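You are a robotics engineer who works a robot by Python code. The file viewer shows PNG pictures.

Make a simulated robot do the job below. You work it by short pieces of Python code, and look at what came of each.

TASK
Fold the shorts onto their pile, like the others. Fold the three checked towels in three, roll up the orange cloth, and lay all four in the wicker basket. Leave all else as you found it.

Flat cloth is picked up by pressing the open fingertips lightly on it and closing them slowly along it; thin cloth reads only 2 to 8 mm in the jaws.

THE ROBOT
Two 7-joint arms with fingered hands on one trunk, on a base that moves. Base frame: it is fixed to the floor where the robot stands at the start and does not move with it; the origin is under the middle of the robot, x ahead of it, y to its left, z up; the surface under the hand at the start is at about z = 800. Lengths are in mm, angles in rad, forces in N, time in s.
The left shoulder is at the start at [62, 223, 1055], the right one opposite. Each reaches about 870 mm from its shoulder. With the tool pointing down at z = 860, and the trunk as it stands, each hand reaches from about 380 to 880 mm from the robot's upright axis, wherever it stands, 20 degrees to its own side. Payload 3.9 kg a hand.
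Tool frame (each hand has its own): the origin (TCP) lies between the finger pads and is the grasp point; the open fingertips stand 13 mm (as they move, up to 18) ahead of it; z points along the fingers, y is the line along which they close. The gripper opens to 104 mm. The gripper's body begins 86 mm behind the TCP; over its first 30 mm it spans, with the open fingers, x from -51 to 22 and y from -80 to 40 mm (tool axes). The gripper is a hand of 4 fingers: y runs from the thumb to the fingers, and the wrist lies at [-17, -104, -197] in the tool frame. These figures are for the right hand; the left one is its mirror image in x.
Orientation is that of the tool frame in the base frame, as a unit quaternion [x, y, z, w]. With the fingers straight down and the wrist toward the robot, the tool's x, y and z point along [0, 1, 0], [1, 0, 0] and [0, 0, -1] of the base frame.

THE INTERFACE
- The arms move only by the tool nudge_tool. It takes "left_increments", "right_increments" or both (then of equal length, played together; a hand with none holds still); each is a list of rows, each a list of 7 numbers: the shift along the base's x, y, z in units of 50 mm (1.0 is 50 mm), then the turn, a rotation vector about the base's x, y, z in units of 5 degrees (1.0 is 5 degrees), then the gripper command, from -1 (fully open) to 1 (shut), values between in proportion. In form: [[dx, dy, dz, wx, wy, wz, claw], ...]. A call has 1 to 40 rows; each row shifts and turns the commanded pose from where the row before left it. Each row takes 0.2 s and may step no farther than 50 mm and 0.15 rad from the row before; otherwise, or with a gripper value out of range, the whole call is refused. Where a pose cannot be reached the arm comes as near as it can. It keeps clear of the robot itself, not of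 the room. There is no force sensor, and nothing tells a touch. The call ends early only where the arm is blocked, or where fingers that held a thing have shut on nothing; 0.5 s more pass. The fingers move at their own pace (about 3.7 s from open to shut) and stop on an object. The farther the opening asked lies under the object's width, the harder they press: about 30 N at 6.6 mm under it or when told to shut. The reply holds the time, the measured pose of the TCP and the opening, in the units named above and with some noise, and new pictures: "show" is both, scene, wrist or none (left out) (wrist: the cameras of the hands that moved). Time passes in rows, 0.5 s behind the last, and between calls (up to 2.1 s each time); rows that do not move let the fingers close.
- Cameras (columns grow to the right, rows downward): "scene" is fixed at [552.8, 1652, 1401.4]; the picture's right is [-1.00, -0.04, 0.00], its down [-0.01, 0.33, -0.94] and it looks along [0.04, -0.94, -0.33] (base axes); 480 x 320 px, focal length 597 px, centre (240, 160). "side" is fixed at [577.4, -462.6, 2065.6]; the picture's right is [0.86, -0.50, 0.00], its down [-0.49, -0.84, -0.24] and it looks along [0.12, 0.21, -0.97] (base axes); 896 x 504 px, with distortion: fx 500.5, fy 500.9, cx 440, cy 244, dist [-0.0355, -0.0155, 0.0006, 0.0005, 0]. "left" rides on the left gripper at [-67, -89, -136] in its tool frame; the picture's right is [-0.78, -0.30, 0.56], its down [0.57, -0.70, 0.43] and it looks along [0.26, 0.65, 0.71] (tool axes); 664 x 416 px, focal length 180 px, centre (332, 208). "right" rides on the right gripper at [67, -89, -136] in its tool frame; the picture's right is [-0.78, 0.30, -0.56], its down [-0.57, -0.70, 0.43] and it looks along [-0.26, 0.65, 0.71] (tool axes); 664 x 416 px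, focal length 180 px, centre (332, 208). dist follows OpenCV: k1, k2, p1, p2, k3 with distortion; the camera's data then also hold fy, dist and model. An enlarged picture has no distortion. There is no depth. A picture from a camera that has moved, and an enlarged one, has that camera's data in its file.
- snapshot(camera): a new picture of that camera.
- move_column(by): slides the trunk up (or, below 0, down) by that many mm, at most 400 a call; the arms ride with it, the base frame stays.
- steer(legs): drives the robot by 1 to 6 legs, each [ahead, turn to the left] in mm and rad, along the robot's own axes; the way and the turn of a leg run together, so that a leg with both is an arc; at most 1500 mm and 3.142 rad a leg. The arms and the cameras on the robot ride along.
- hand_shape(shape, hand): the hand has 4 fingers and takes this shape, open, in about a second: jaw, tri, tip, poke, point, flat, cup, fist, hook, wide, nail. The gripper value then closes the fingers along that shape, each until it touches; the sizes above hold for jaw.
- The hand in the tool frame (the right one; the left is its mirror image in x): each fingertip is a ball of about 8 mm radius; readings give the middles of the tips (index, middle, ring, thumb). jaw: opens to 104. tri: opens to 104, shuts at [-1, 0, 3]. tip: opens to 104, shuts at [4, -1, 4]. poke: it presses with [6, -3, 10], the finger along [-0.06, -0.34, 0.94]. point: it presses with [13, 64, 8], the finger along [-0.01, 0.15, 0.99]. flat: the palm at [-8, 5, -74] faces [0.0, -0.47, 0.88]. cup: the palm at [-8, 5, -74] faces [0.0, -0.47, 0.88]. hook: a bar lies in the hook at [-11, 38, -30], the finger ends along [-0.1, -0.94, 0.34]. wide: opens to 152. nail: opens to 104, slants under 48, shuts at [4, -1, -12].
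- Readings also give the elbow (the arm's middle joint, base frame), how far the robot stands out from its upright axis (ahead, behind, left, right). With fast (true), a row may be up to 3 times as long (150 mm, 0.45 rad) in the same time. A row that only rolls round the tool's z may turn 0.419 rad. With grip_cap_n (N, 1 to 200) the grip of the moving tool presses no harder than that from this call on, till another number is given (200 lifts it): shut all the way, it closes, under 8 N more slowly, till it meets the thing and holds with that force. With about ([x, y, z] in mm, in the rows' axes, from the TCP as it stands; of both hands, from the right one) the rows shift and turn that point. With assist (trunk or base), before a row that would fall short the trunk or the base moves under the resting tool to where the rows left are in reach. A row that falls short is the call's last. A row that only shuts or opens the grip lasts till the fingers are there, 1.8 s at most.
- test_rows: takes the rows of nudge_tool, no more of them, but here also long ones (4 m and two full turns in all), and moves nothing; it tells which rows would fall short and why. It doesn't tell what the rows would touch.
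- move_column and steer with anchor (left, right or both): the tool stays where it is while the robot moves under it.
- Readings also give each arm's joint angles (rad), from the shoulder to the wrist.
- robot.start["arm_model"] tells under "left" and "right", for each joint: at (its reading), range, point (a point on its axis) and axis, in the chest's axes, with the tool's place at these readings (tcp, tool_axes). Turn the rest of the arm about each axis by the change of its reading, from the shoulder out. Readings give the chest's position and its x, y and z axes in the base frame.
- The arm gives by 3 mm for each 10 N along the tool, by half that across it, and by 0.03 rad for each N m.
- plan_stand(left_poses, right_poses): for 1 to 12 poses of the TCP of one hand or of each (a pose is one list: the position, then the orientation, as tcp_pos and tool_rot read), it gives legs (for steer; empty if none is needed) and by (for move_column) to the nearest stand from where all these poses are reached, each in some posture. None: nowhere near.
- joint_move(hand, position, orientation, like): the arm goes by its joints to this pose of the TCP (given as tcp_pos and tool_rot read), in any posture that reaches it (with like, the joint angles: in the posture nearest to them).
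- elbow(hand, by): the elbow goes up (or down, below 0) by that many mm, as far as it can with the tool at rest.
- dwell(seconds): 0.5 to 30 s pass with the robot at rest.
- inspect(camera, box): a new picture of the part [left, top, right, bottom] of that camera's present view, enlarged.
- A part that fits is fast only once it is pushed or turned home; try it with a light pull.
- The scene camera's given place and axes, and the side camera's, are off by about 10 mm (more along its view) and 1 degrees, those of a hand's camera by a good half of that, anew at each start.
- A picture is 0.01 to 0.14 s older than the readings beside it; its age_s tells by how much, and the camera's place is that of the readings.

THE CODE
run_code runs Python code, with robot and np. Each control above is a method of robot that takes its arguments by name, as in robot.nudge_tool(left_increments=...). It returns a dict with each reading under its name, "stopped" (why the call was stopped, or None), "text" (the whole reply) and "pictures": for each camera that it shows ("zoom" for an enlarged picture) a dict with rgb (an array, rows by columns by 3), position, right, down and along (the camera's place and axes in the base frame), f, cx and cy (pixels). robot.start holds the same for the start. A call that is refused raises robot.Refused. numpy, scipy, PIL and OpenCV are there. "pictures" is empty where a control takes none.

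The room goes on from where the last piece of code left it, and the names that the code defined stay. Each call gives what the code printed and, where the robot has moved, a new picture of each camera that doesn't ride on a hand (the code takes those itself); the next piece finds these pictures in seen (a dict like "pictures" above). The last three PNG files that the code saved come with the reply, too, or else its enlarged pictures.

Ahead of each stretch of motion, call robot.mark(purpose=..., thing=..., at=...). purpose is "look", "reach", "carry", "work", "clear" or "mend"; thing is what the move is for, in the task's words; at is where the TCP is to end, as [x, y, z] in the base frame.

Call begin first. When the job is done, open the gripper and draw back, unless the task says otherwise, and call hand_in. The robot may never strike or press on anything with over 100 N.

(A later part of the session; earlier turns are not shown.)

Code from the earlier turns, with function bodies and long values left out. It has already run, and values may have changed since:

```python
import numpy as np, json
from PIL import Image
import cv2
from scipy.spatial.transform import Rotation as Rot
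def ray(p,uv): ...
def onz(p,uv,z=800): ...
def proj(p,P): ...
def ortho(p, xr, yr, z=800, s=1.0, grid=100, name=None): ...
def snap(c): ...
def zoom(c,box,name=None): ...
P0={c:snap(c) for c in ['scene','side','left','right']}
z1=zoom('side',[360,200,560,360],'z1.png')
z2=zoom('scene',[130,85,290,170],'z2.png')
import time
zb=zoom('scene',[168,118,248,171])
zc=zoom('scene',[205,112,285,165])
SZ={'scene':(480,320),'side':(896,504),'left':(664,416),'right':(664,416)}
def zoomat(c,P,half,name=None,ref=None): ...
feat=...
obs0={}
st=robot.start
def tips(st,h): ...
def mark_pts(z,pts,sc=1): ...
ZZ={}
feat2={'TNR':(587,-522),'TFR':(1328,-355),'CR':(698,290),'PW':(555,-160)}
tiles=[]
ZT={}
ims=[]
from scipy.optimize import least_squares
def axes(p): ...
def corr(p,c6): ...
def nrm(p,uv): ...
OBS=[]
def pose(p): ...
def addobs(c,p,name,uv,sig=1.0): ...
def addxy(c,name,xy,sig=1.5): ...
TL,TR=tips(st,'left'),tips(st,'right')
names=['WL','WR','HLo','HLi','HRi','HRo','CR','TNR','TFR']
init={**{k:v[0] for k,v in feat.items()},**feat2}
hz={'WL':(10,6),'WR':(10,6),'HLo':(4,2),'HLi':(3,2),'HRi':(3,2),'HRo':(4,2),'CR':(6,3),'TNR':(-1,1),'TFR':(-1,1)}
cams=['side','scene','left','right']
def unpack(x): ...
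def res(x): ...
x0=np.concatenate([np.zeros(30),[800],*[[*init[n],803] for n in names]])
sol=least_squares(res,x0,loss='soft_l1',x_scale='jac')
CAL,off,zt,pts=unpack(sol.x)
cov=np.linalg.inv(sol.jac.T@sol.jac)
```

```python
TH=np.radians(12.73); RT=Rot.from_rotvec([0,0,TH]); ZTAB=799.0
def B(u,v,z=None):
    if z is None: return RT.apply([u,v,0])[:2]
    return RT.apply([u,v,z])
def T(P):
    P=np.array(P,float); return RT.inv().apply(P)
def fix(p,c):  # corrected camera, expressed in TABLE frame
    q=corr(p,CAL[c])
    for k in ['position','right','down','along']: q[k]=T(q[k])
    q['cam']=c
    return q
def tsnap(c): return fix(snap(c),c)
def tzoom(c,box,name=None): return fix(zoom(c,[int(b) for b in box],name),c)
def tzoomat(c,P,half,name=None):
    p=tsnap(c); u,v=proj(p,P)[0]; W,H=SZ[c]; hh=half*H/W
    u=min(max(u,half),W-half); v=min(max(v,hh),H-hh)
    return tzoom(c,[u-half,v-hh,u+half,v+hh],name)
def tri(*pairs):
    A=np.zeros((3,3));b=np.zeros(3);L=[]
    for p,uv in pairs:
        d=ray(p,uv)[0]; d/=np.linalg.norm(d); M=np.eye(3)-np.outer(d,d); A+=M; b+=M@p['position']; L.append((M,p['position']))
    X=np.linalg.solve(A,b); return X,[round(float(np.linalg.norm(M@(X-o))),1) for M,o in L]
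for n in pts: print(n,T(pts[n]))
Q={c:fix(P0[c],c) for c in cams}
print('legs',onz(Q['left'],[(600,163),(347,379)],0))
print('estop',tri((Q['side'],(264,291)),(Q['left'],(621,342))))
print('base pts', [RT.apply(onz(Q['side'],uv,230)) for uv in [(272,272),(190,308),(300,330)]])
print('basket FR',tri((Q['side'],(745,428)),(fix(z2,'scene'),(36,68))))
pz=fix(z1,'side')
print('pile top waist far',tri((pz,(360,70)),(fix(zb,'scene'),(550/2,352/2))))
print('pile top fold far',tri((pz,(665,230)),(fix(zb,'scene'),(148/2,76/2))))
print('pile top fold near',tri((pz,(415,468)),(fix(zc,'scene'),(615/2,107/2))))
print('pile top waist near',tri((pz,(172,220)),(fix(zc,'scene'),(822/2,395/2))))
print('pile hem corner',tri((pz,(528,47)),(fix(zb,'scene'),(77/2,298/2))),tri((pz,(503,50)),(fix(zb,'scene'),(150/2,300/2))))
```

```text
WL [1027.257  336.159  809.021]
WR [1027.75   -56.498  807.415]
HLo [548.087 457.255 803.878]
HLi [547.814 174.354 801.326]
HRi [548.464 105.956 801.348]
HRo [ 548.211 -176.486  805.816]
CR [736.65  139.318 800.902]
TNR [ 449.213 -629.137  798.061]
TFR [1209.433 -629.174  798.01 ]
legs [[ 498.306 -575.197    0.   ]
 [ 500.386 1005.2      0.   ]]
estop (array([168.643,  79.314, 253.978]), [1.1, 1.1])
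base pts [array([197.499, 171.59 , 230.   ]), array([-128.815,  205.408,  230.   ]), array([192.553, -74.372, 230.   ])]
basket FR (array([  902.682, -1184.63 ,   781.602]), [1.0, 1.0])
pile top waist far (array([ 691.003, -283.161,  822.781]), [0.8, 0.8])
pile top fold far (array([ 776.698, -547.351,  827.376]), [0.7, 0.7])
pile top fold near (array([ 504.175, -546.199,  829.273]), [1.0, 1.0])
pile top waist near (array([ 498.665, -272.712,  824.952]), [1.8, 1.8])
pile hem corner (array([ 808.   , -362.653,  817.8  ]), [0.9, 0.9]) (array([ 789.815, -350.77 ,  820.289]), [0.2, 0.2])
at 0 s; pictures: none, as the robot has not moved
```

```python
AM=robot.start['arm_model']
def rodr(a,t):
    K=np.array([[0,-a[2],a[1]],[a[2],0,-a[0]],[-a[1],a[0],0]]); return np.eye(3)+np.sin(t)*K+(1-np.cos(t))*K@K
class Arm:
    def __init__(s,h):
        m=AM[h]; s.q0=np.array(m['at']); s.lim=np.array(m['range']); s.p=np.array(m['point']); s.a=np.array(m['axis']); s.a/=np.linalg.norm(s.a,axis=1)[:,None]
        s.t=np.array(m['tcp']); s.R=Rot.from_matrix(np.array(m['tool_axes']).T).as_matrix()
    def fk(s,q):
        R=np.eye(3);t=np.zeros(3);P=[];A=[]
        for i in range(7):
            P.append(R@s.p[i]+t);A.append(R@s.a[i])
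            Ri=rodr(s.a[i],q[i]-s.q0[i]); t=t+R@(s.p[i]-Ri@s.p[i]); R=R@Ri
        return R@s.t+t,R@s.R,np.array(P),np.array(A)
    def ik(s,p,R,q,it=60,mg=0.05):
        q=np.array(q,float); lo=s.lim[:,0]+mg; hi=s.lim[:,1]-mg
        for k in range(it):
            t,Rc,P,A=s.fk(q); e=np.concatenate([(p-t)/300,Rot.from_matrix(R@Rc.T).as_rotvec()])
            if np.linalg.norm(e)<2e-3: break
            J=np.vstack([np.cross(A,t-P).T/300,A.T])
            n=np.linalg.norm(e); e2=e*min(1,0.5/n)
            w=np.ones(7)
            for _ in range(2):
                Jw=J*w; dq=w*(Jw.T@np.linalg.solve(Jw@Jw.T+0.002*np.eye(6),e2))
                bad=((q+dq<lo)|(q+dq>hi))&(w>0.1)
                if not bad.any(): break
                w[bad]=0.02
            q=np.clip(q+dq,lo,hi)
        return q,np.linalg.norm(e[:3])*300+np.linalg.norm(e[3:])*100
ARM={h:Arm(h) for h in ['left','right']}
for h in ARM:
    t,R,P,A=ARM[h].fk(ARM[h].q0); print(h,P,np.linalg.norm(P[3]-P[1]),np.linalg.norm(P[5]-P[3]))
    t,R,P,A=ARM[h].fk(np.array([1.5,0,0,0.035,0,0,0])); print(t,P)
def ori(yaw=0,pitch=0,roll=0):
    # yaw: heading of tool y (thumb->fingers) from table +u, deg; pitch>0: fingertips point forward (along tool y); roll>0: fingertips point to tool's left side
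    R0=Rot.from_matrix(np.array([[0,1,0],[1,0,0],[0,0,-1]]).T)
    return Rot.from_euler('z',yaw,degrees=True)*Rot.from_euler('y',-pitch,degrees=True)*Rot.from_euler('x',roll,degrees=True)*R0
print(ori(0,30).as_matrix(),ori(0,0,30).as_matrix())
sc=corr(P0['scene'],CAL['scene'])
def ony(p,uv,y):
    d=ray(p,uv); o=p['position']; return o+d*((y-o[1])/d[:,1:2])
print(ony(sc,[(413,125),(435,157),(478,158),(470,200),(410,303)],120))
```

```text
left [[ 69.9 153.4   0.1]
 [ 62.1 222.5   1.6]
 [ 41.8 302.1 -26.3]
 [ 16.4 499.2 -74.9]
 [102.3 484.4  -3. ]
 [281.2 451.7 153.3]
 [314.4 451.3 109.5]] 290.6950807977321 352.77546683407564
[ 914.137   39.559 -113.682] [[ 69.9   153.4     0.1  ]
 [ 90.375 217.338  18.283]
 [173.052 194.541   5.184]
 [368.053 132.697   2.862]
 [471.038 111.508 -38.521]
 [710.478 104.894 -49.876]
 [762.969  89.944 -56.358]]
right [[  69.9 -153.7    0.1]
 [  90.2 -217.9   17.3]
 [ 163.4 -264.3   22.2]
 [ 349.3 -347.8   40.2]
 [ 400.7 -250.    64.4]
 [ 401.8  -10.4   72.2]
 [ 435.   -10.5   28.4]] 290.74254934563675 342.95628001248207
[ 914.1    -39.719 -113.79 ] [[  69.9   -153.7      0.1  ]
 [  90.304 -217.588   18.309]
 [ 173.014 -194.778    5.118]
 [ 368.009 -132.918    2.816]
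 [ 471.08  -111.657  -38.619]
 [ 710.454 -105.08   -49.894]
 [ 762.933  -90.124  -56.448]]
[[ 0.     0.866  0.5  ]
 [ 1.     0.     0.   ]
 [ 0.     0.5   -0.866]] [[ 0.     1.     0.   ]
 [ 0.866  0.     0.5  ]
 [ 0.5    0.    -0.866]]
[[185.138 120.    976.429]
 [118.346 120.    889.181]
 [  5.56  120.    889.233]
 [ 10.586 120.    767.836]
 [139.608 120.    437.536]]
at 0 s; pictures: none, as the robot has not moved
```

```python
def segd(a,b,c,d):
    s=np.linspace(0,1,8)[:,None]; A=a+(b-a)*s; C=c+(d-c)*s
    return np.min(np.linalg.norm(A[:,None]-C[None],axis=2))
def caps(h,q):
    t,R,P,A=ARM[h].fk(q); sx=1 if h=='right' else -1
    return [(P[1],P[3],55),(P[3],P[5],48),(P[5],t+R@np.array([-10*sx,-20,-95]),42),(t+R@np.array([-10*sx,0,-90]),t,35),(t+R@np.array([67*sx,-89,-136]),t+R@np.array([30*sx,-89,-150]),22)]
def boxd(c):
    a,b,r=c; p=a+(b-a)*np.linspace(0,1,8)[:,None]
    lo=np.array([-120,-140,-170]);hi=np.array([170,140,150])
    d=np.linalg.norm(np.maximum(np.maximum(lo-p,p-hi),0),axis=1); return d.min()-r
def clear(ql,qr):
    cl,cr=caps('left',ql),caps('right',qr)
    m=min(segd(a[0],a[1],b[0],b[1])-a[2]-b[2] for a in cl for b in cr)
    return m,min(boxd(c) for c in cl[1:]+cr[1:])
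def tochest(stand,p,R):
    u,v,hd,z=stand; Rs=Rot.from_euler('z',hd,degrees=True).inv()
    return Rs.apply(np.array(p)-[u,v,z]),(Rs*R).as_matrix()
QN={'left':np.array([0.6,0.9,0.3,1.9,1.0,-1.0,0.4]),'right':None}
def evalpath(stand,Lp,Rp,ql=None,qr=None,verbose=False):
    ql=ARM['left'].q0 if ql is None else ql; qr=ARM['right'].q0 if qr is None else qr
    out=[]
    for i,(l,r) in enumerate(zip(Lp,Rp)):
        s=stand[i] if isinstance(stand,list) else stand
        ql,el=ARM['left'].ik(*tochest(s,*l),ql); qr,er=ARM['right'].ik(*tochest(s,*r),qr)
        c=clear(ql,qr); out.append([el,er,*c])
        if verbose: print(i,np.round(out[-1]),np.round(ql,2),np.round(qr,2))
    return np.array(out)
def foldpath(u,r,vc,y0,y1,p1,n=5,k=0.9):
    o=[]
    for a in np.linspace(0,np.pi,n):
        f=a/np.pi; o.append((np.array([u,vc-r*np.cos(a),812+k*r*np.sin(a)]),ori(y0+(y1-y0)*f,p1*f)))
    return o
t0=time.time(); rng=np.random.default_rng(0); best=[]
def cost(x,mode):
    u,v,hd,z,yf0,yf1,yn0,yn1=x
    F=foldpath(1000,185,140,yf0,yf1,0);N=foldpath(580,305,140,yn0,yn1,0)
    o=evalpath((u,v,hd,z),*( (F,N) if mode==0 else (N,F)))
    return o[:,:2].max()+max(0,30-o[:,2].min())+max(0,30-o[:,3].min()),o
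while time.time()-t0<50:
    x=np.array([rng.uniform(150,330),rng.uniform(150,600),rng.uniform(-60,0),rng.uniform(1000,1250),*rng.uniform(-90,-40,2),*rng.uniform(-90,-40,2)])
    best.append((cost(x,0)[0],x))
best.sort(key=lambda a:a[0]); print(len(best))
for b in best[:8]: print(round(b[0]),np.round(b[1]))
print(cost(best[0][1],0)[1])
```

```text
383
110 [ 238.  528.  -55. 1143.  -49.  -89.  -54.  -80.]
130 [ 200.  547.  -57. 1162.  -47.  -44.  -66.  -70.]
132 [ 239.  530.  -60. 1166.  -52.  -74.  -47.  -90.]
134 [ 207.  320.  -30. 1118.  -49.  -81.  -47.  -46.]
138 [ 217.  390.  -39. 1041.  -49.  -55.  -77.  -64.]
139 [ 258.  484.  -32. 1159.  -45.  -61.  -55.  -80.]
139 [ 311.  513.  -52. 1228.  -70.  -44.  -86.  -41.]
143 [ 314.  528.  -54. 1171.  -65.  -49.  -81.  -81.]
[[ 83.767   0.034 224.745 189.571]
 [ 35.882   0.386 241.933 201.559]
 [  0.1     0.209 212.774 164.42 ]
 [  0.168   0.399  44.953  35.075]
 [  0.037   0.135  45.178   3.779]]
at 0 s; pictures: none, as the robot has not moved
```

```python
from scipy.optimize import minimize
def stepto(s,d,dth):
    u,v,hd,z=s; a=np.radians(hd); t=np.radians(dth)
    if abs(t)<1e-6: return (u+d*np.cos(a),v+d*np.sin(a),hd,z)
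    return (u+d/t*(np.sin(a+t)-np.sin(a)),v-d/t*(np.cos(a+t)-np.cos(a)),hd+dth,z)
def ev2(x,verbose=False):
    u,v,hd,z,d,dth,yf0,yf1,yn0,yn1=x
    F=foldpath(1000,185,140,yf0,yf1,15);N=foldpath(580,305,140,yn0,yn1,15)
    A=(u,v,hd,z);Bs=stepto(A,d,dth); idx=[0,1,2,2,3,4]
    return evalpath([A]*3+[Bs]*3,[F[i] for i in idx],[N[i] for i in idx],verbose=verbose)
for x in [(330,330,-55,1130,-250,0,-75,-75,-75,-75),(330,380,-60,1130,-250,-10,-75,-75,-75,-75),(330,380,-60,1130,-300,-20,-75,-75,-75,-75),(340,400,-70,1130,-300,-10,-80,-80,-80,-80),(340,300,-50,1130,-300,-25,-80,-80,-80,-80)]:
    print(x,np.round(stepto(x[:4],x[4],x[5]))); ev2(x,True)
```

```text
(330, 330, -55, 1130, -250, 0, -75, -75, -75, -75) [ 187.  535.  -55. 1130.]
0 [  0.   0. 259. 183.] [ 0.88  1.14 -1.04  1.43  1.32 -0.72  0.14] [ 1.16  0.87 -1.25  1.81 -2.42  1.44 -1.55]
1 [  0.   0. 257. 138.] [ 0.86  1.48 -0.9   1.74  1.49 -0.77  0.15] [ 1.45  0.85 -1.03  2.03 -2.14  1.88 -1.48]
2 [  0.   0.  85. -46.] [ 0.64  2.03 -0.8   1.98  2.09 -0.53 -0.23] [ 2.23  0.47 -1.26  1.94 -1.52  1.89 -0.92]
3 [  4.   0. 123. 139.] [ 1.37  0.81 -0.77  0.36  1.59 -1.05 -0.65] [ 2.03  0.52 -1.44  1.41 -1.84  1.62 -1.52]
4 [ 0.  0. 28. 41.] [ 0.76  1.31 -0.59  1.16  1.78 -0.88 -0.52] [ 2.14  0.03 -1.4   1.4  -1.81  1.81 -1.06]
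5 [ 0. 35. 35.  9.] [ 0.48  1.25 -0.48  1.12  1.97 -0.71 -0.83] [ 1.49 -0.35 -1.45  1.28 -2.5   1.96 -0.97]
(330, 380, -60, 1130, -250, -10, -75, -75, -75, -75) [ 224.  606.  -70. 1130.]
0 [  0.   0. 259. 200.] [ 0.85  1.11 -0.96  1.33  1.3  -0.75  0.13] [ 1.19  0.77 -1.24  1.6  -2.4   1.34 -1.71]
1 [  0.   0. 261. 163.] [ 0.8   1.45 -0.82  1.67  1.44 -0.81  0.19] [ 1.46  0.82 -1.05  1.89 -2.17  1.76 -1.63]
2 [  0.   0. 110. -14.] [ 0.52  2.05 -0.71  1.96  2.05 -0.5  -0.13] [ 2.21  0.55 -1.3   1.94 -1.59  1.8  -1.07]
3 [  0.   0. 212. 129.] [ 0.94  1.2  -0.55  0.93  1.48 -1.01 -0.29] [ 2.04  0.36 -1.41  1.21 -1.85  1.44 -1.75]
4 [ 0.  0. 42. 25.] [ 0.17  1.59 -0.23  1.39  1.86 -0.7  -0.34] [ 2.17  0.04 -1.38  1.47 -1.85  1.65 -1.19]
5 [  0.  20.  58. -16.] [-0.11  1.45 -0.13  1.37  2.03 -0.5  -0.67] [ 1.29 -0.35 -1.43  1.44 -2.81  1.96 -1.22]
(330, 380, -60, 1130, -300, -20, -75, -75, -75, -75) [ 228.  660.  -80. 1130.]
0 [  0.   0. 259. 200.] [ 0.85  1.11 -0.96  1.33  1.3  -0.75  0.13] [ 1.19  0.77 -1.24  1.6  -2.4   1.34 -1.71]
1 [  0.   0. 261. 163.] [ 0.8   1.45 -0.82  1.67  1.44 -0.81  0.19] [ 1.46  0.82 -1.05  1.89 -2.17  1.76 -1.63]
2 [  0.   0. 110. -14.] [ 0.52  2.05 -0.71  1.96  2.05 -0.5  -0.13] [ 2.21  0.55 -1.3   1.94 -1.59  1.8  -1.07]
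3 [  1.   0. 205. 115.] [ 0.9   1.34 -0.62  0.83  1.61 -0.96 -0.32] [ 2.05  0.11 -1.37  0.85 -1.84  1.31 -2.  ]
4 [ 0.  0. 48. 34.] [ 0.06  1.85 -0.41  1.31  2.35 -0.53 -0.54] [ 2.18 -0.02 -1.38  1.36 -1.9   1.52 -1.35]
5 [  0.  22.  68. -13.] [-0.35  1.6  -0.07  1.29  2.43 -0.4  -0.86] [ 1.32 -0.35 -1.43  1.43 -2.81  1.82 -1.32]
(340, 400, -70, 1130, -300, -10, -80, -80, -80, -80) [ 262.  689.  -80. 1130.]
0 [  0.   0. 260. 187.] [ 0.57  1.27 -0.7   1.42  1.36 -0.76  0.04] [ 1.27  0.51 -1.26  1.37 -2.4   1.31 -1.77]
1 [  0.   0. 260. 170.] [ 0.39  1.66 -0.49  1.72  1.62 -0.73  0.06] [ 1.53  0.6  -1.08  1.7  -2.21  1.72 -1.68]
2 [  0.   0.  90. -22.] [ 0.62  2.28 -0.96  1.94  2.54 -0.47 -0.58] [ 2.22  0.44 -1.27  1.84 -1.63  1.78 -1.13]
3 [  0.   0. 226. 124.] [ 0.87  1.23 -0.43  0.86  1.45 -1.04 -0.34] [ 2.02  0.19 -1.39  0.9  -1.86  1.35 -1.95]
4 [ 0.  0. 75. 46.] [-0.08  1.73 -0.12  1.39  2.08 -0.6  -0.41] [ 2.14  0.08 -1.4   1.46 -1.9   1.56 -1.3 ]
5 [  0.   0.  72. -15.] [-0.32  1.57 -0.06  1.38  2.29 -0.4  -0.78] [ 1.32 -0.33 -1.44  1.44 -2.8   1.9  -1.27]
(340, 300, -50, 1130, -300, -25, -80, -80, -80, -80) [ 203.  564.  -75. 1130.]
0 [  0.   0. 260. 165.] [ 1.    1.13 -1.18  1.45  1.46 -0.68  0.  ] [ 1.13  0.96 -1.26  1.95 -2.41  1.57 -1.36]
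1 [  0.   0. 240. 114.] [ 1.02  1.45 -1.05  1.75  1.62 -0.75 -0.  ] [ 1.65  0.96 -1.22  2.12 -1.94  1.87 -1.2 ]
2 [  0.   0.  71. -48.] [ 0.85  1.94 -0.94  1.97  2.14 -0.63 -0.39] [ 2.37  0.47 -1.35  1.93 -1.32  1.87 -0.75]
3 [  0.   0. 178.  95.] [ 0.99  1.51 -0.94  0.91  2.04 -0.93 -0.57] [ 2.18  0.11 -1.46  1.01 -1.73  1.46 -1.69]
4 [  0.   0. -29.  -9.] [ 0.52  1.89 -0.95  1.2   2.74 -0.7  -1.  ] [ 2.37 -0.19 -1.37  1.21 -1.71  1.63 -1.18]
5 [  0.  93. -62. -48.] [-0.28  1.61 -0.16  1.1   2.75 -0.66 -1.28] [ 2.89 -0.35 -1.64  1.38 -1.23  1.08 -0.83]
at 0 s; pictures: none, as the robot has not moved
```

```python
def ev3(x,verbose=False):
    u,v,hd,z,yf0,yf1,yn0,yn1=x
    F=foldpath(1000,180,140,yf0,yf1,0);N=foldpath(580,295,140,yn0,yn1,0)
    return evalpath((u,v,hd,z),F,N,verbose=verbose)
def c3(x):
    o=ev3(x); return o[:,:2].max()+max(0,40-o[:,2].min())+max(0,40-o[:,3].min())
t0=time.time(); best=[]
while time.time()-t0<25:
    x=np.array([rng.uniform(170,330),rng.uniform(200,500),rng.uniform(-55,-10),rng.uniform(1000,1200),*rng.uniform(-80,-30,2),*rng.uniform(10,80,2)])
    best.append((c3(x),x))
best.sort(key=lambda a:a[0])
cb,xb=best[0]
lo=np.array([150,100,-70,950,-90,-90,10,0]);hi=np.array([340,600,0,1300,-30,-20,90,100])
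while time.time()-t0<70:
    x=np.clip(xb+rng.normal(size=8)*np.array([15,20,4,20,6,6,6,6]),lo,hi); c=c3(x)
    if c<cb: cb,xb=c,x
print(cb,np.round(xb)); ev3(xb,True)
```

```text
0.1628527179277113 [ 222.  273.  -38. 1089.  -58.  -40.   85.   85.]
0 [  0.   0. 289. 199.] [ 1.47  0.64 -1.72  0.7   2.   -0.64 -0.09] [ 0.85  0.62 -0.57  1.12 -1.58  1.76  1.47]
1 [  0.   0. 268. 204.] [ 1.74  0.98 -1.9   1.13  1.97 -0.67  0.16] [ 1.07  0.59 -0.47  1.37 -1.43  1.92  1.94]
2 [  0.   0. 192. 158.] [ 1.92  1.37 -2.02  1.48  1.92 -0.7   0.19] [ 1.31  0.28 -0.56  1.52 -1.43  1.77  2.45]
3 [ 0.  0. 50. 42.] [ 1.92  1.67 -2.14  1.66  1.84 -0.63  0.13] [ 1.39 -0.1  -0.83  1.43 -1.64  1.45  2.66]
4 [ 0.  0. 83. 53.] [ 1.73  1.64 -2.27  1.66  1.74 -0.32  0.23] [ 1.15 -0.3  -1.19  1.21 -1.82  1.13  2.54]
at 0 s; pictures: none, as the robot has not moved
```

```python
def RX(a): return Rot.from_euler('x',a,degrees=True)
def RY(a): return Rot.from_euler('y',a,degrees=True)
def RZ(a): return Rot.from_euler('z',a,degrees=True)
def foldpath(u,r,vc,y0,y1,t1,n=5,k=0.88):
    o=[]
    for a in np.linspace(0,np.pi,n):
        f=a/np.pi; o.append((np.array([u,vc-r*np.cos(a),812+k*r*np.sin(a)]),RX(-t1*f)*ori(y0+(y1-y0)*f)))
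    return o
def evalpath(stand,Lp,Rp,ql=None,qr=None,verbose=False,mg=0.15):
    ql=ARM['left'].q0 if ql is None else ql; qr=ARM['right'].q0 if qr is None else qr
    out=[]
    for i,(l,r) in enumerate(zip(Lp,Rp)):
        s=stand[i] if isinstance(stand,list) else stand
        ql,el=ARM['left'].ik(*tochest(s,*l),ql,mg=mg); qr,er=ARM['right'].ik(*tochest(s,*r),qr,mg=mg)
        c=clear(ql,qr); out.append([el,er,*c,ql[3],qr[3]])
        if verbose: print(i,np.round(out[-1][:4]),np.round(ql,2),np.round(qr,2))
    return np.array(out)
def ev3(x,verbose=False):
    u,v,hd,z,yf0,yf1,yn0,yn1=x
    F=foldpath(1000,175,140,yf0,yf1,20);N=foldpath(580,290,140,yn0,yn1,20)
    return evalpath((u,v,hd,z),F,N,verbose=verbose)
def c3(x):
    o=ev3(x); return o[:,:2].max()+max(0,70-o[:,2].min())+max(0,70-o[:,3].min())+60*max(0,0.7-o[:,4:].min())+0.3*abs(x[4]-x[5])+0.3*abs(x[6]-x[7])
t0=time.time(); cb=c3(xb)
lo=np.array([100,100,-70,950,-90,-90,40,30]);hi=np.array([340,600,0,1300,-45,-30,95,100])
while time.time()-t0<80:
    x=np.clip(xb+rng.normal(size=8)*np.array([15,20,4,20,6,6,6,6])*rng.uniform(0.3,1),lo,hi); c=c3(x)
    if c<cb: cb,xb=c,x
print(cb,np.round(xb)); ev3(xb,True)
def tobase(p,R): return [*RT.apply(p),*(RT*R).as_quat()]
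F=foldpath(1000,175,140,xb[4],xb[5],20);N=foldpath(580,290,140,xb[6],xb[7],20)
print(robot.plan_stand(left_poses=[tobase(*a) for a in F],right_poses=[tobase(*a) for a in N]))
```

```text
37.35443070347614 [ 225.  313.  -35. 1144.  -47.  -37.   95.  100.]
0 [ 17.   0. 266. 171.] [ 1.34  0.35 -1.51  0.44  1.57 -0.62  0.21] [ 1.57  0.83 -1.89  1.23  2.62 -1.26 -1.96]
1 [  1.   0. 257. 200.] [ 1.47  0.82 -1.58  1.06  1.5  -0.65  0.53] [ 2.01  1.   -1.9   1.64  2.68 -1.28 -1.62]
2 [  0.   0. 225. 140.] [ 1.48  1.29 -1.61  1.52  1.51 -0.57  0.59] [ 2.19  0.81 -1.62  1.86  2.66 -1.14 -1.1 ]
3 [ 0.  0. 86. 71.] [ 1.32  1.58 -1.63  1.67  1.68 -0.35  0.38] [ 2.33  0.23 -1.57  1.69  2.6  -0.87 -0.78]
4 [ 1.  7. 84. 72.] [ 0.83  1.5  -1.28  1.54  1.97 -0.19 -0.01] [ 1.69 -0.25 -1.54  1.43  1.73 -1.01 -0.42]
{'stopped': None, 'text': 'legs: None\nby: None', 'legs': None, 'by': None, 'pictures': {}}
at 0 s; pictures: scene, side
```

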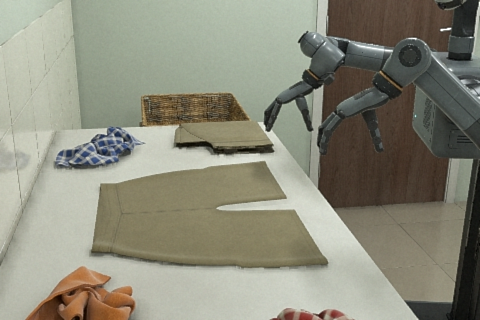

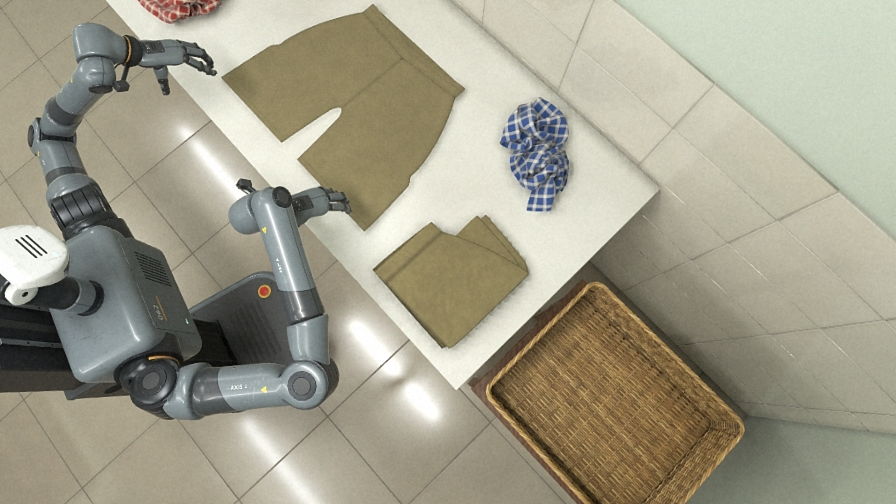

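```python
def ev2(x,verbose=False):
    u,v,hd,z,d,dth,yf0,yf1,yn0,yn1=x
    F=foldpath(1000,175,140,yf0,yf1,20);N=foldpath(580,290,140,yn0,yn1,20)
    A=(u,v,hd,z);Bs=stepto(A,d,dth); idx=[0,1,2,2,3,4]
    return evalpath([A]*3+[Bs]*3,[F[i] for i in idx],[N[i] for i in idx],verbose=verbose)
def c2(x):
    o=ev2(x); return o[:,:2].max()+max(0,90-o[:,2].min())+max(0,90-o[:,3].min())+60*max(0,0.8-o[:,4:].min())+0.3*abs(x[6]-x[7])+0.3*abs(x[8]-x[9])+0.02*abs(x[4])
t0=time.time(); x2=np.array([300,230,-45,1120,-150,0,-60,-55,60,60.]); cb=c2(x2)
lo=np.array([100,0,-80,950,-350,-40,-90,-90,45,40]);hi=np.array([330,600,0,1300,0,40,-50,-40,90,90])
while time.time()-t0<100:
    x=np.clip(x2+rng.normal(size=10)*np.array([15,20,4,20,20,4,6,6,6,6])*rng.uniform(0.3,1),lo,hi); c=c2(x)
    if c<cb: cb,x2=c,x
print(cb,np.round(x2),stepto(x2[:4],*x2[4:6])); ev2(x2,True)
```

```text
3.1934006338516716 [ 277.  330.  -45. 1077. -139.   -0.  -50.  -50.   90.   90.] (np.float64(179.9613245401007), np.float64(429.02356318127397), np.float64(-45.71884852861375), np.float64(1077.1055383775279))
0 [  0.   0. 279. 212.] [ 0.94  0.69 -0.69  1.15  0.81 -1.07  0.42] [ 1.05  0.69 -0.9   0.99 -1.33  1.76  1.24]
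1 [  0.   0. 265. 225.] [ 0.88  0.91 -0.51  1.47  0.93 -1.22  0.44] [ 1.3   0.8  -0.87  1.35 -1.15  1.82  1.69]
2 [  0.   0. 208. 138.] [ 0.51  1.22 -0.16  1.78  1.18 -1.19  0.4 ] [ 1.56  0.55 -0.89  1.59 -1.1   1.68  2.25]
3 [  0.   0. 235. 173.] [ 1.09  0.94 -0.55  1.03  1.17 -1.1   0.13] [ 1.66  0.43 -0.96  1.01 -1.16  1.81  1.84]
4 [  0.   0. 119. 137.] [ 0.62  1.21 -0.29  1.38  1.38 -0.97  0.06] [ 1.71  0.12 -1.07  1.2  -1.26  1.53  2.22]
5 [ 0.  0. 93. 93.] [ 0.33  1.16 -0.19  1.35  1.53 -0.75 -0.17] [ 1.57 -0.18 -1.35  1.08 -1.44  1.27  2.27]
at 0 s; pictures: none, as the robot has not moved
```

```python
from scipy.interpolate import PchipInterpolator
from scipy.spatial.transform import Slerp
ST=robot.start; CMD={}; GRIP={'left':104,'right':104}
def meas(h,st=None):
    st=st or ST; return T(st[h+'_tcp_pos']),RT.inv()*Rot.from_quat(st[h+'_tool_rot'])
def sync(hs=('left','right')):
    for h in hs: CMD[h]=meas(h)
sync()
def stand(st=None):
    st=st or ST; c=T(st['chest position']); a=T(np.array(st['chest axes'])[0]); return (c[0],c[1],np.degrees(np.arctan2(a[1],a[0])),c[2])
def ttips(h,st=None): return T(tips(st or ST,h))
def status():
    print('t',ST['time'],'stand',np.round(stand(),1),'stopped',ST.get('stopped'))
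    for h in ['left','right']:
        p,R=meas(h); print(h,np.round(p,1),'err',np.round(p-CMD[h][0],1),'rot err',np.round(np.degrees((R*CMD[h][1].inv()).magnitude()),1),'w',ST[h+'_width'],'q',np.round(ST[h+'_joint angles'],2),'tipz',np.round(ttips(h)[:,2],1))
def claw(w): return float(np.clip(1-w/52,-1,1))
def plan(L=None,R=None,v=35,w=0.11,ease=True,hold=0,start=None):
    W={h:x for h,x in (('left',L),('right',R)) if x}
    n=len(next(iter(W.values()))); K={}
    for h,x in W.items():
        assert len(x)==n
        s0=(start or CMD)[h]; ps=[s0[0]];rs=[s0[1]];gs=[GRIP[h]]
        for a in x:
            ps.append(np.array(a[0],float) if a[0] is not None else ps[-1]); rs.append(a[1] if len(a)>1 and a[1] is not None else rs[-1]); gs.append(a[2] if len(a)>2 and a[2] is not None else gs[-1])
        K[h]=(np.array(ps),rs,gs)
    seg=np.array([max(max(np.linalg.norm(k[0][i+1]-k[0][i])/v,(k[1][i+1]*k[1][i].inv()).magnitude()/w,1e-3) for k in K.values()) for i in range(n)])
    s=np.concatenate([[0],np.cumsum(seg)]); N=max(1,int(np.ceil(s[-1]+(1.5 if ease and s[-1]>2 else 0))))
    while True:
        sp=np.ones(N)
        if ease and N>=4: sp[0]=sp[-1]=0.45; sp[1]=sp[-2]=0.85
        ss=np.minimum(np.cumsum(sp)/sp.sum()*s[-1],s[-1]); rows={};end={};ok=True;tr={}
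        for h,(ps,rs,gs) in K.items():
            P=np.vstack([ps[0],PchipInterpolator(s,ps)(ss)]); Rr=Slerp(s,Rot.concatenate(rs))(np.concatenate([[0],ss]))
            dP=RT.apply(np.diff(P,axis=0)); dR=RT.apply((Rr[1:]*Rr[:-1].inv()).as_rotvec())
            if np.linalg.norm(dP,axis=1).max()>49 or np.linalg.norm(dR,axis=1).max()>0.148: ok=False
            g=[claw(gs[min(n,int(np.searchsorted(s,x-1e-9)))]) for x in ss]
            rows[h]=[[*map(float,a/50),*map(float,np.degrees(b)/5),c] for a,b,c in zip(dP,dR,g)]+[[0,0,0,0,0,0,g[-1]]]*hold
            tr[h]=[(P[i+1],Rr[i+1]) for i in range(N)]+[(P[-1],Rr[-1])]*hold; end[h]=gs[-1]
        if ok: break
        N+=1
    return rows,tr,end
def test(L=None,R=None,**k):
    rows,tr,end=plan(L,R,**k)
    n=len(next(iter(rows.values())))
    if n>40: rows,tr,end=plan(L,R,**{**k,'v':48,'w':0.145,'ease':False,'hold':0})
    n=len(next(iter(rows.values())))
    if n>40:
        m=int(np.ceil(n/40)); r2={}
        for h in rows:
            idx=list(range(m-1,n,m)); idx+=[] if idx[-1]==n-1 else [n-1]; prev=CMD[h]; r2[h]=[]
            for i in idx:
                p,Rr=tr[h][i]; r2[h].append([*map(float,RT.apply(p-prev[0])/50),*map(float,np.degrees(RT.apply((Rr*prev[1].inv()).as_rotvec()))/5),rows[h][i][6]]); prev=(p,Rr)
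        rows=r2
    r=robot.test_rows(**{h+'_increments':x for h,x in rows.items()}); print(len(next(iter(rows.values()))),'rows:',r['text']); return r
def mv(L=None,R=None,quiet=False,extra={},**k):
    global ST
    rows,tr,end=plan(L,R,**k); n=len(next(iter(rows.values())))
    parts=int(np.ceil(n/40)); m=int(np.ceil(n/parts))
    for i in range(0,n,m):
        ST=robot.nudge_tool(**{h+'_increments':x[i:i+m] for h,x in rows.items()},**extra)
        for h in rows: CMD[h]=tr[h][min(n,i+m)-1]; GRIP[h]=end[h]
        if ST['stopped']:
            print('STOPPED',ST['text']); sync(rows.keys()); break
    if not quiet: status()
    return not ST['stopped']
def grip(L=None,R=None,n=1,**extra):
    global ST
    a={}
    for h,w in (('left',L),('right',R)):
        if w is not None: a[h+'_increments']=[[0,0,0,0,0,0,claw(w)]]*n; GRIP[h]=w
    ST=robot.nudge_tool(**a,**extra); status()
def mark(purpose,thing,at): robot.mark(purpose=purpose,thing=thing,at=[float(a) for a in RT.apply(np.array(at,float))])
def steer(legs,**k):
    global ST
    ST=robot.steer(legs=[[float(a),float(np.radians(b))] for a,b in legs],**k); sync(); status()
def column(by,**k):
    global ST
    ST=robot.move_column(by=float(by),**k); sync(); status()
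def legs_to(u,v,hd,back=False):
    s=stand(); a=np.degrees(np.arctan2(v-s[1],u-s[0]))+(180 if back else 0); d=np.hypot(u-s[0],v-s[1])
    wr=lambda x:(x+180)%360-180
    return [(0,wr(a-s[2])),(-d if back else d,0),(0,wr(hd-a))]
status(); print(legs_to(277,330,-45))
mark('reach','shorts',[580,-150,900])
column(30)
steer(legs_to(277,330,-45))
```

```text
t 0.0 stand [   0.1   -0.   -12.7 1053.5] stopped None
left [ 472.5  338.  1010.3] err [0. 0. 0.] rot err 0.0 w 103.6 q [-0.39  1.2   1.01  2.37  1.49 -1.64  0.4 ] tipz [1007.5 1006.  1009.9 1009.4]
right [ 496.  -105.8  929.3] err [0. 0. 0.] rot err 0.0 w 103.6 q [ 1.45  0.86 -1.03  1.9  -2.08  1.6  -1.85] tipz [926.4 924.8 928.4 928. ]
[(0, np.float64(62.73192663633529)), (np.float64(430.8010159347173), 0), (0, np.float64(-95.00192663633527))]
t 1.0 stand [   0.7    0.3  -12.7 1081.6] stopped None
left [ 472.8  338.1 1039.7] err [0. 0. 0.] rot err 0.0 w 103.6 q [-0.39  1.2   1.01  2.36  1.5  -1.64  0.4 ] tipz [1036.9 1035.4 1039.3 1038.8]
right [ 496.3 -105.3  958.9] err [0. 0. 0.] rot err 0.0 w 103.6 q [ 1.46  0.86 -1.03  1.9  -2.07  1.6  -1.85] tipz [956.  954.4 959.3 957.6]
t 10.5 stand [ 275.1  336.9  -45.4 1081.5] stopped None
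left [ 854.7  365.8 1040.3] err [0. 0. 0.] rot err 0.0 w 103.6 q [-0.39  1.2   1.01  2.36  1.49 -1.64  0.4 ] tipz [1037.6 1036.  1039.9 1039.4]
right [635.2 -20.  959.2] err [0. 0. 0.] rot err 0.0 w 103.6 q [ 1.46  0.86 -1.03  1.9  -2.07  1.6  -1.85] tipz [956.3 954.7 959.6 957.9]
at 11 s; pictures: scene, side
```

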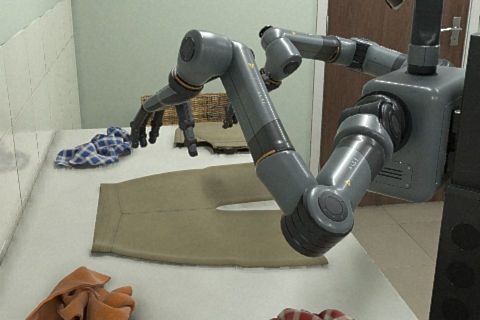

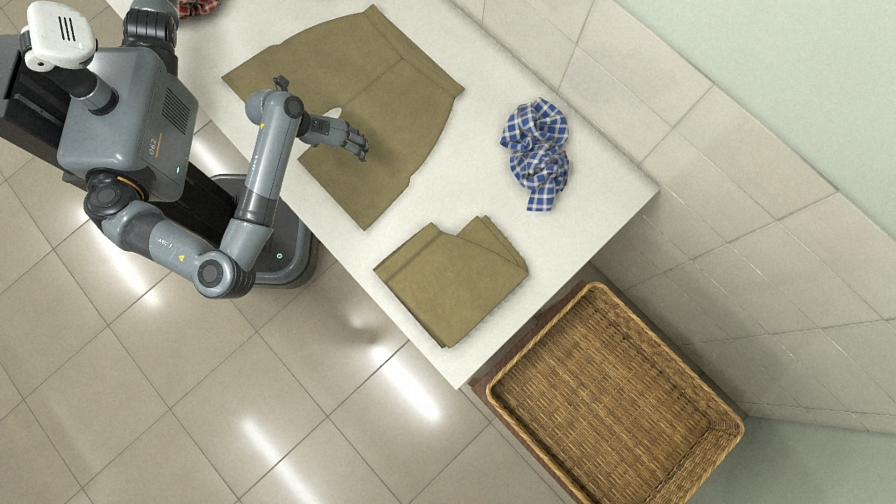

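```python
gF=np.array([985,-38,813.]); gN=np.array([580,-152,813.]); oF=ori(-55); oN=ori(75)
up=lambda p,d:np.array(p,float)+[0,0,d]
def arc(g,vc,a,k=0.9): r=vc-g[1]; a=np.radians(a); return np.array([g[0],vc-r*np.cos(a),g[2]+k*r*np.sin(a)])
test(L=[(up(gF,50),oF,60),(gF,),(arc(gF,140,45),),(arc(gF,140,90),RX(-10)*oF)],R=[(up(gN,50),oN,60),(gN,),(arc(gN,140,45),),(arc(gN,140,90),RX(-10)*oN)])
```

```text
35 rows: right hand would fall short: row 9, 10, 11, 12, 13, 14, 15, 16, 17, 18, 19, 20, 21 (row 9: joint 7 at its end (1 is at the shoulder); short by 9.0 mm and 0.105 rad; another posture of the arm reaches the last pose; with assist the robot looks for a place from which the rows are in reach)
left fingertips at the last pose, as now bent (base frame): [[965.0, 305.0, 980.0], [982.0, 321.0, 977.0], [998.0, 340.0, 979.0], [886.0, 393.0, 964.0]]
right fingertips at the last pose, as now bent (base frame): [[525.0, 322.0, 1062.0], [548.0, 322.0, 1062.0], [572.0, 322.0, 1067.0], [532.0, 205.0, 1085.0]]
at 11 s; pictures: scene, side
```

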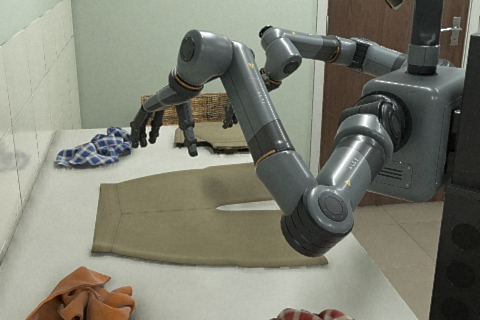

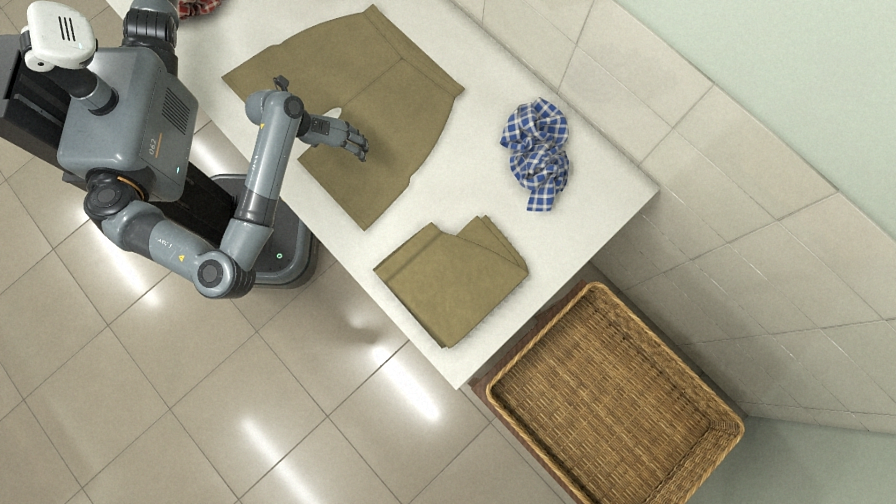

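```python
A=stand(); Bs=stepto(A,-140,0)
for yn in (60,75,90):
  oN=ori(yn)
  Lp=[(gF,oF),(arc(gF,140,45),RX(-5)*oF),(arc(gF,140,90),RX(-10)*oF),(arc(gF,140,90),RX(-10)*oF),(arc(gF,140,135),RX(-15)*oF),(arc(gF,140,180),RX(-20)*oF)]
  Rp=[(gN,oN),(arc(gN,140,45),RX(-5)*oN),(arc(gN,140,90),RX(-10)*oN),(arc(gN,140,90),RX(-10)*oN),(arc(gN,140,135),RX(-15)*oN),(arc(gN,140,180),RX(-20)*oN)]
  for q in ([1.0,0.7,-0.9,1.0,1.6,-1.6,-1.5],[1.3,0.8,-1.6,1.2,2.3,-1.3,-1.5]):
    print(yn); evalpath([A]*3+[Bs]*3,Lp,Rp,qr=np.array(q),verbose=True,mg=0.05)
```

```text
60
0 [  0.   0. 275. 234.] [ 1.36  0.93 -1.55  1.23  1.34 -0.68  0.59] [ 0.87  0.84 -0.7   1.59  1.76 -1.47 -1.08]
1 [  0.   0. 260. 231.] [ 1.45  1.25 -1.47  1.54  1.43 -0.74  0.58] [ 1.12  0.91 -0.58  1.9   1.88 -1.6  -0.64]
2 [  0.   0. 205. 104.] [ 1.41  1.7  -1.42  1.85  1.63 -0.67  0.4 ] [ 1.47  0.67 -0.68  2.14  1.85 -1.54 -0.04]
3 [  0.   0. 242. 195.] [ 1.46  1.15 -1.35  1.07  1.78 -0.8   0.07] [ 1.51  0.58 -0.75  1.66  1.79 -1.6  -0.42]
4 [  0.   0. 130.  88.] [ 1.23  1.53 -1.3   1.41  2.   -0.6  -0.11] [ 1.63  0.27 -1.01  1.85  1.54 -1.39  0.03]
5 [ 0.  0. 79. 63.] [ 0.88  1.51 -1.15  1.32  2.4  -0.45 -0.6 ] [ 1.54 -0.03 -1.43  1.73  1.18 -1.15  0.22]
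60
0 [  0.   0. 275. 238.] [ 1.36  0.93 -1.55  1.23  1.34 -0.68  0.59] [ 1.46  1.04 -1.53  1.55  2.35 -1.07 -1.31]
1 [  0.   0. 260. 216.] [ 1.45  1.25 -1.47  1.54  1.43 -0.74  0.58] [ 1.83  1.2  -1.46  1.87  2.39 -1.15 -0.92]
2 [  0.   0. 205. 104.] [ 1.41  1.7  -1.42  1.85  1.63 -0.67  0.4 ] [ 2.17  1.01 -1.37  2.12  2.38 -1.01 -0.35]
3 [  0.   0. 242. 165.] [ 1.46  1.15 -1.35  1.07  1.78 -0.8   0.07] [ 2.03  0.81 -1.4   1.62  2.34 -1.18 -0.65]
4 [  0.   0. 130.  88.] [ 1.23  1.53 -1.3   1.41  2.   -0.6  -0.11] [ 2.26  0.46 -1.5   1.83  2.17 -0.83 -0.15]
5 [ 0.  0. 79. 54.] [ 0.88  1.51 -1.15  1.32  2.4  -0.45 -0.6 ] [ 2.37 -0.06 -1.79  1.73  1.87 -0.43  0.26]
75
0 [  0.   0. 273. 224.] [ 1.36  0.93 -1.55  1.23  1.34 -0.68  0.59] [ 0.95  0.77 -0.73  1.46  1.8  -1.63 -1.32]
1 [  0.   0. 258. 230.] [ 1.45  1.25 -1.47  1.54  1.43 -0.74  0.58] [ 1.18  0.84 -0.6   1.78  1.96 -1.74 -0.86]
2 [  0.   0. 204. 132.] [ 1.41  1.7  -1.42  1.85  1.63 -0.67  0.4 ] [ 1.48  0.61 -0.67  2.03  1.97 -1.61 -0.3 ]
3 [  0.   0. 241. 187.] [ 1.46  1.15 -1.35  1.07  1.78 -0.8   0.07] [ 1.55  0.5  -0.74  1.51  1.89 -1.72 -0.68]
4 [  0.   0. 128. 116.] [ 1.23  1.53 -1.3   1.41  2.   -0.6  -0.11] [ 1.63  0.21 -0.97  1.72  1.69 -1.46 -0.28]
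5 [ 0.  0. 95. 74.] [ 0.88  1.51 -1.15  1.32  2.4  -0.45 -0.6 ] [ 1.53 -0.06 -1.37  1.62  1.38 -1.19 -0.15]
75
0 [  0.   0. 273. 236.] [ 1.36  0.93 -1.55  1.23  1.34 -0.68  0.59] [ 1.45  0.95 -1.49  1.42  2.36 -1.27 -1.54]
1 [  0.   0. 258. 219.] [ 1.45  1.25 -1.47  1.54  1.43 -0.74  0.58] [ 1.79  1.11 -1.41  1.75  2.45 -1.33 -1.15]
2 [  0.   0. 204. 132.] [ 1.41  1.7  -1.42  1.85  1.63 -0.67  0.4 ] [ 2.11  0.93 -1.31  1.99  2.48 -1.15 -0.64]
3 [  0.   0. 241. 162.] [ 1.46  1.15 -1.35  1.07  1.78 -0.8   0.07] [ 2.    0.71 -1.35  1.47  2.41 -1.37 -0.92]
4 [  0.   0. 128. 113.] [ 1.23  1.53 -1.3   1.41  2.   -0.6  -0.11] [ 2.17  0.4  -1.43  1.69  2.29 -1.   -0.5 ]
5 [ 0.  0. 95. 74.] [ 0.88  1.51 -1.15  1.32  2.4  -0.45 -0.6 ] [ 2.19 -0.06 -1.69  1.6   2.07 -0.64 -0.26]
90
0 [  0.   0. 271. 215.] [ 1.36  0.93 -1.55  1.23  1.34 -0.68  0.59] [ 1.03  0.7  -0.78  1.34  1.82 -1.77 -1.55]
1 [  0.   0. 257. 226.] [ 1.45  1.25 -1.47  1.54  1.43 -0.74  0.58] [ 1.24  0.77 -0.64  1.67  2.02 -1.88 -1.08]
2 [  0.   0. 203. 145.] [ 1.41  1.7  -1.42  1.85  1.63 -0.67  0.4 ] [ 1.51  0.54 -0.68  1.92  2.08 -1.71 -0.53]
3 [  0.   0. 240. 177.] [ 1.46  1.15 -1.35  1.07  1.78 -0.8   0.07] [ 1.6   0.42 -0.74  1.36  1.96 -1.86 -0.93]
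4 [  0.   0. 126. 144.] [ 1.23  1.53 -1.3   1.41  2.   -0.6  -0.11] [ 1.65  0.14 -0.94  1.58  1.81 -1.57 -0.56]
5 [  0.   0. 104.  96.] [ 0.88  1.51 -1.15  1.32  2.4  -0.45 -0.6 ] [ 1.53 -0.13 -1.32  1.48  1.55 -1.29 -0.5 ]
90
0 [  0.   0. 271. 226.] [ 1.36  0.93 -1.55  1.23  1.34 -0.68  0.59] [ 1.45  0.85 -1.47  1.3   2.33 -1.46 -1.74]
1 [  0.   0. 257. 216.] [ 1.45  1.25 -1.47  1.54  1.43 -0.74  0.58] [ 1.77  1.01 -1.38  1.63  2.46 -1.51 -1.36]
2 [  0.   0. 203. 141.] [ 1.41  1.7  -1.42  1.85  1.63 -0.67  0.4 ] [ 2.06  0.84 -1.27  1.88  2.55 -1.32 -0.88]
3 [  0.   0. 240. 153.] [ 1.46  1.15 -1.35  1.07  1.78 -0.8   0.07] [ 1.98  0.6  -1.32  1.31  2.45 -1.56 -1.16]
4 [  0.   0. 126. 115.] [ 1.23  1.53 -1.3   1.41  2.   -0.6  -0.11] [ 2.12  0.31 -1.37  1.53  2.38 -1.19 -0.8 ]
5 [  0.   0. 104.  94.] [ 0.88  1.51 -1.15  1.32  2.4  -0.45 -0.6 ] [ 2.07 -0.1  -1.61  1.45  2.18 -0.87 -0.65]
at 11 s; pictures: none, as the robot has not moved
```

```python
def jmove(h,p,R,like):
    global ST
    a=tobase(p,R); ST=robot.joint_move(hand=h,position=[float(x) for x in a[:3]],orientation=[float(x) for x in a[3:]],like=[float(x) for x in like]); sync([h]); status()
oN=ori(75)
mark('reach','shorts',gN)
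jmove('right',up(gN,140),oN,[1.2,0.9,-0.9,1.6,2.0,-1.6,-1.2])
test(L=[(up(gF,50),oF,60),(gF,),(arc(gF,140,45),),(arc(gF,140,90),RX(-10)*oF)],R=[(up(gN,50),oN,60),(gN,),(arc(gN,140,45),),(arc(gN,140,90),RX(-10)*oN)])
```

```text
t 17.4 stand [ 274.9  337.   -45.4 1079.8] stopped None
left [ 854.7  366.3 1040.2] err [-0.   0.4 -0.1] rot err 0.0 w 103.6 q [-0.38  1.21  1.01  2.36  1.5  -1.65  0.4 ] tipz [1037.5 1035.9 1039.8 1039.3]
right [ 580.7 -151.8  952.9] err [0. 0. 0.] rot err 0.0 w 103.9 q [ 1.26  0.93 -0.84  1.47  2.11 -1.68 -1.21] tipz [950.  948.4 953.3 951.6]
32 rows: every row is in reach
left fingertips at the last pose, as now bent (base frame): [[965.0, 305.0, 980.0], [982.0, 321.0, 977.0], [998.0, 340.0, 978.0], [886.0, 393.0, 964.0]]
right fingertips at the last pose, as now bent (base frame): [[525.0, 323.0, 1062.0], [548.0, 322.0, 1062.0], [572.0, 322.0, 1067.0], [532.0, 205.0, 1085.0]]
at 17 s; pictures: scene, side
```

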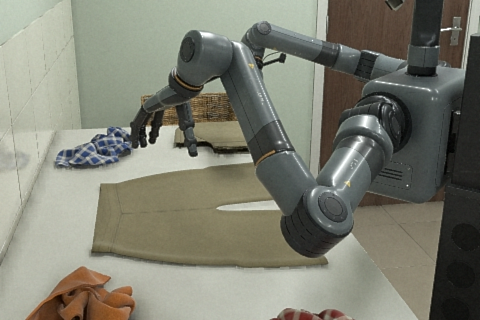

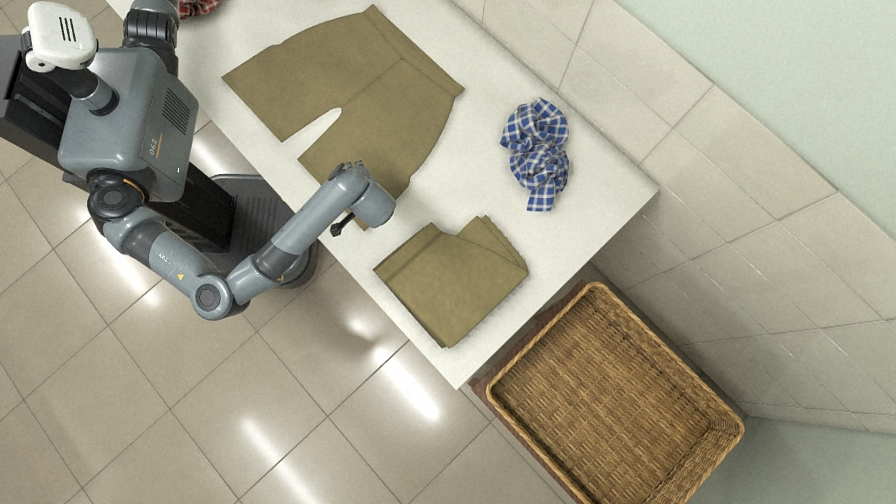

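```python
mark('reach','shorts',gF)
mv(L=[(up(gF,70)+[0,30,0],oF,60),(up(gF,22),)],R=[(up(gN,50),oN,60),(up(gN,22),)])
print(ST['left_fingertips'],ST['right_fingertips'])
def handviews(name='t.png',half=None):
    ims=[]
    for h in ['left','right']:
        p=tsnap(h) if half is None else tzoomat(h,meas(h)[0],half)
        ims.append(p['rgb'])
    Image.fromarray(np.hstack(ims)).save(name)
handviews()
a=ortho(tsnap('left'),(880,1100),(-180,80),z=805,s=2,grid=50); b=ortho(tsnap('right'),(480,700),(-260,0),z=803,s=2,grid=50)
Image.fromarray(np.hstack([a,b])).save('t2.png')
```

```text
t 21.4 stand [ 275.   336.8  -45.4 1080.7] stopped None
left [985.7 -37.3 835.5] err [0.7 0.7 0.5] rot err 0.2 w 61.6 q [ 1.    0.76 -0.78  1.19  0.94 -1.05  0.38] tipz [831.7 831.7 834.7 832.8]
right [ 579.7 -152.   834.6] err [-0.3  0.  -0.4] rot err 0.1 w 59.9 q [ 1.1   0.88 -0.93  1.48  1.99 -1.52 -1.34] tipz [830.7 830.2 834.6 831.4]
[[-9.8, 37.4, 3.8], [11.0, 38.5, 3.7], [32.6, 37.7, 0.7], [-0.5, -38.5, 2.7]] [[10.1, 37.2, 3.9], [-10.8, 37.7, 4.4], [-32.9, 38.5, 0.0], [-0.1, -38.0, 3.2]]
at 21 s; pictures: scene, side, t.png, t2.png
```

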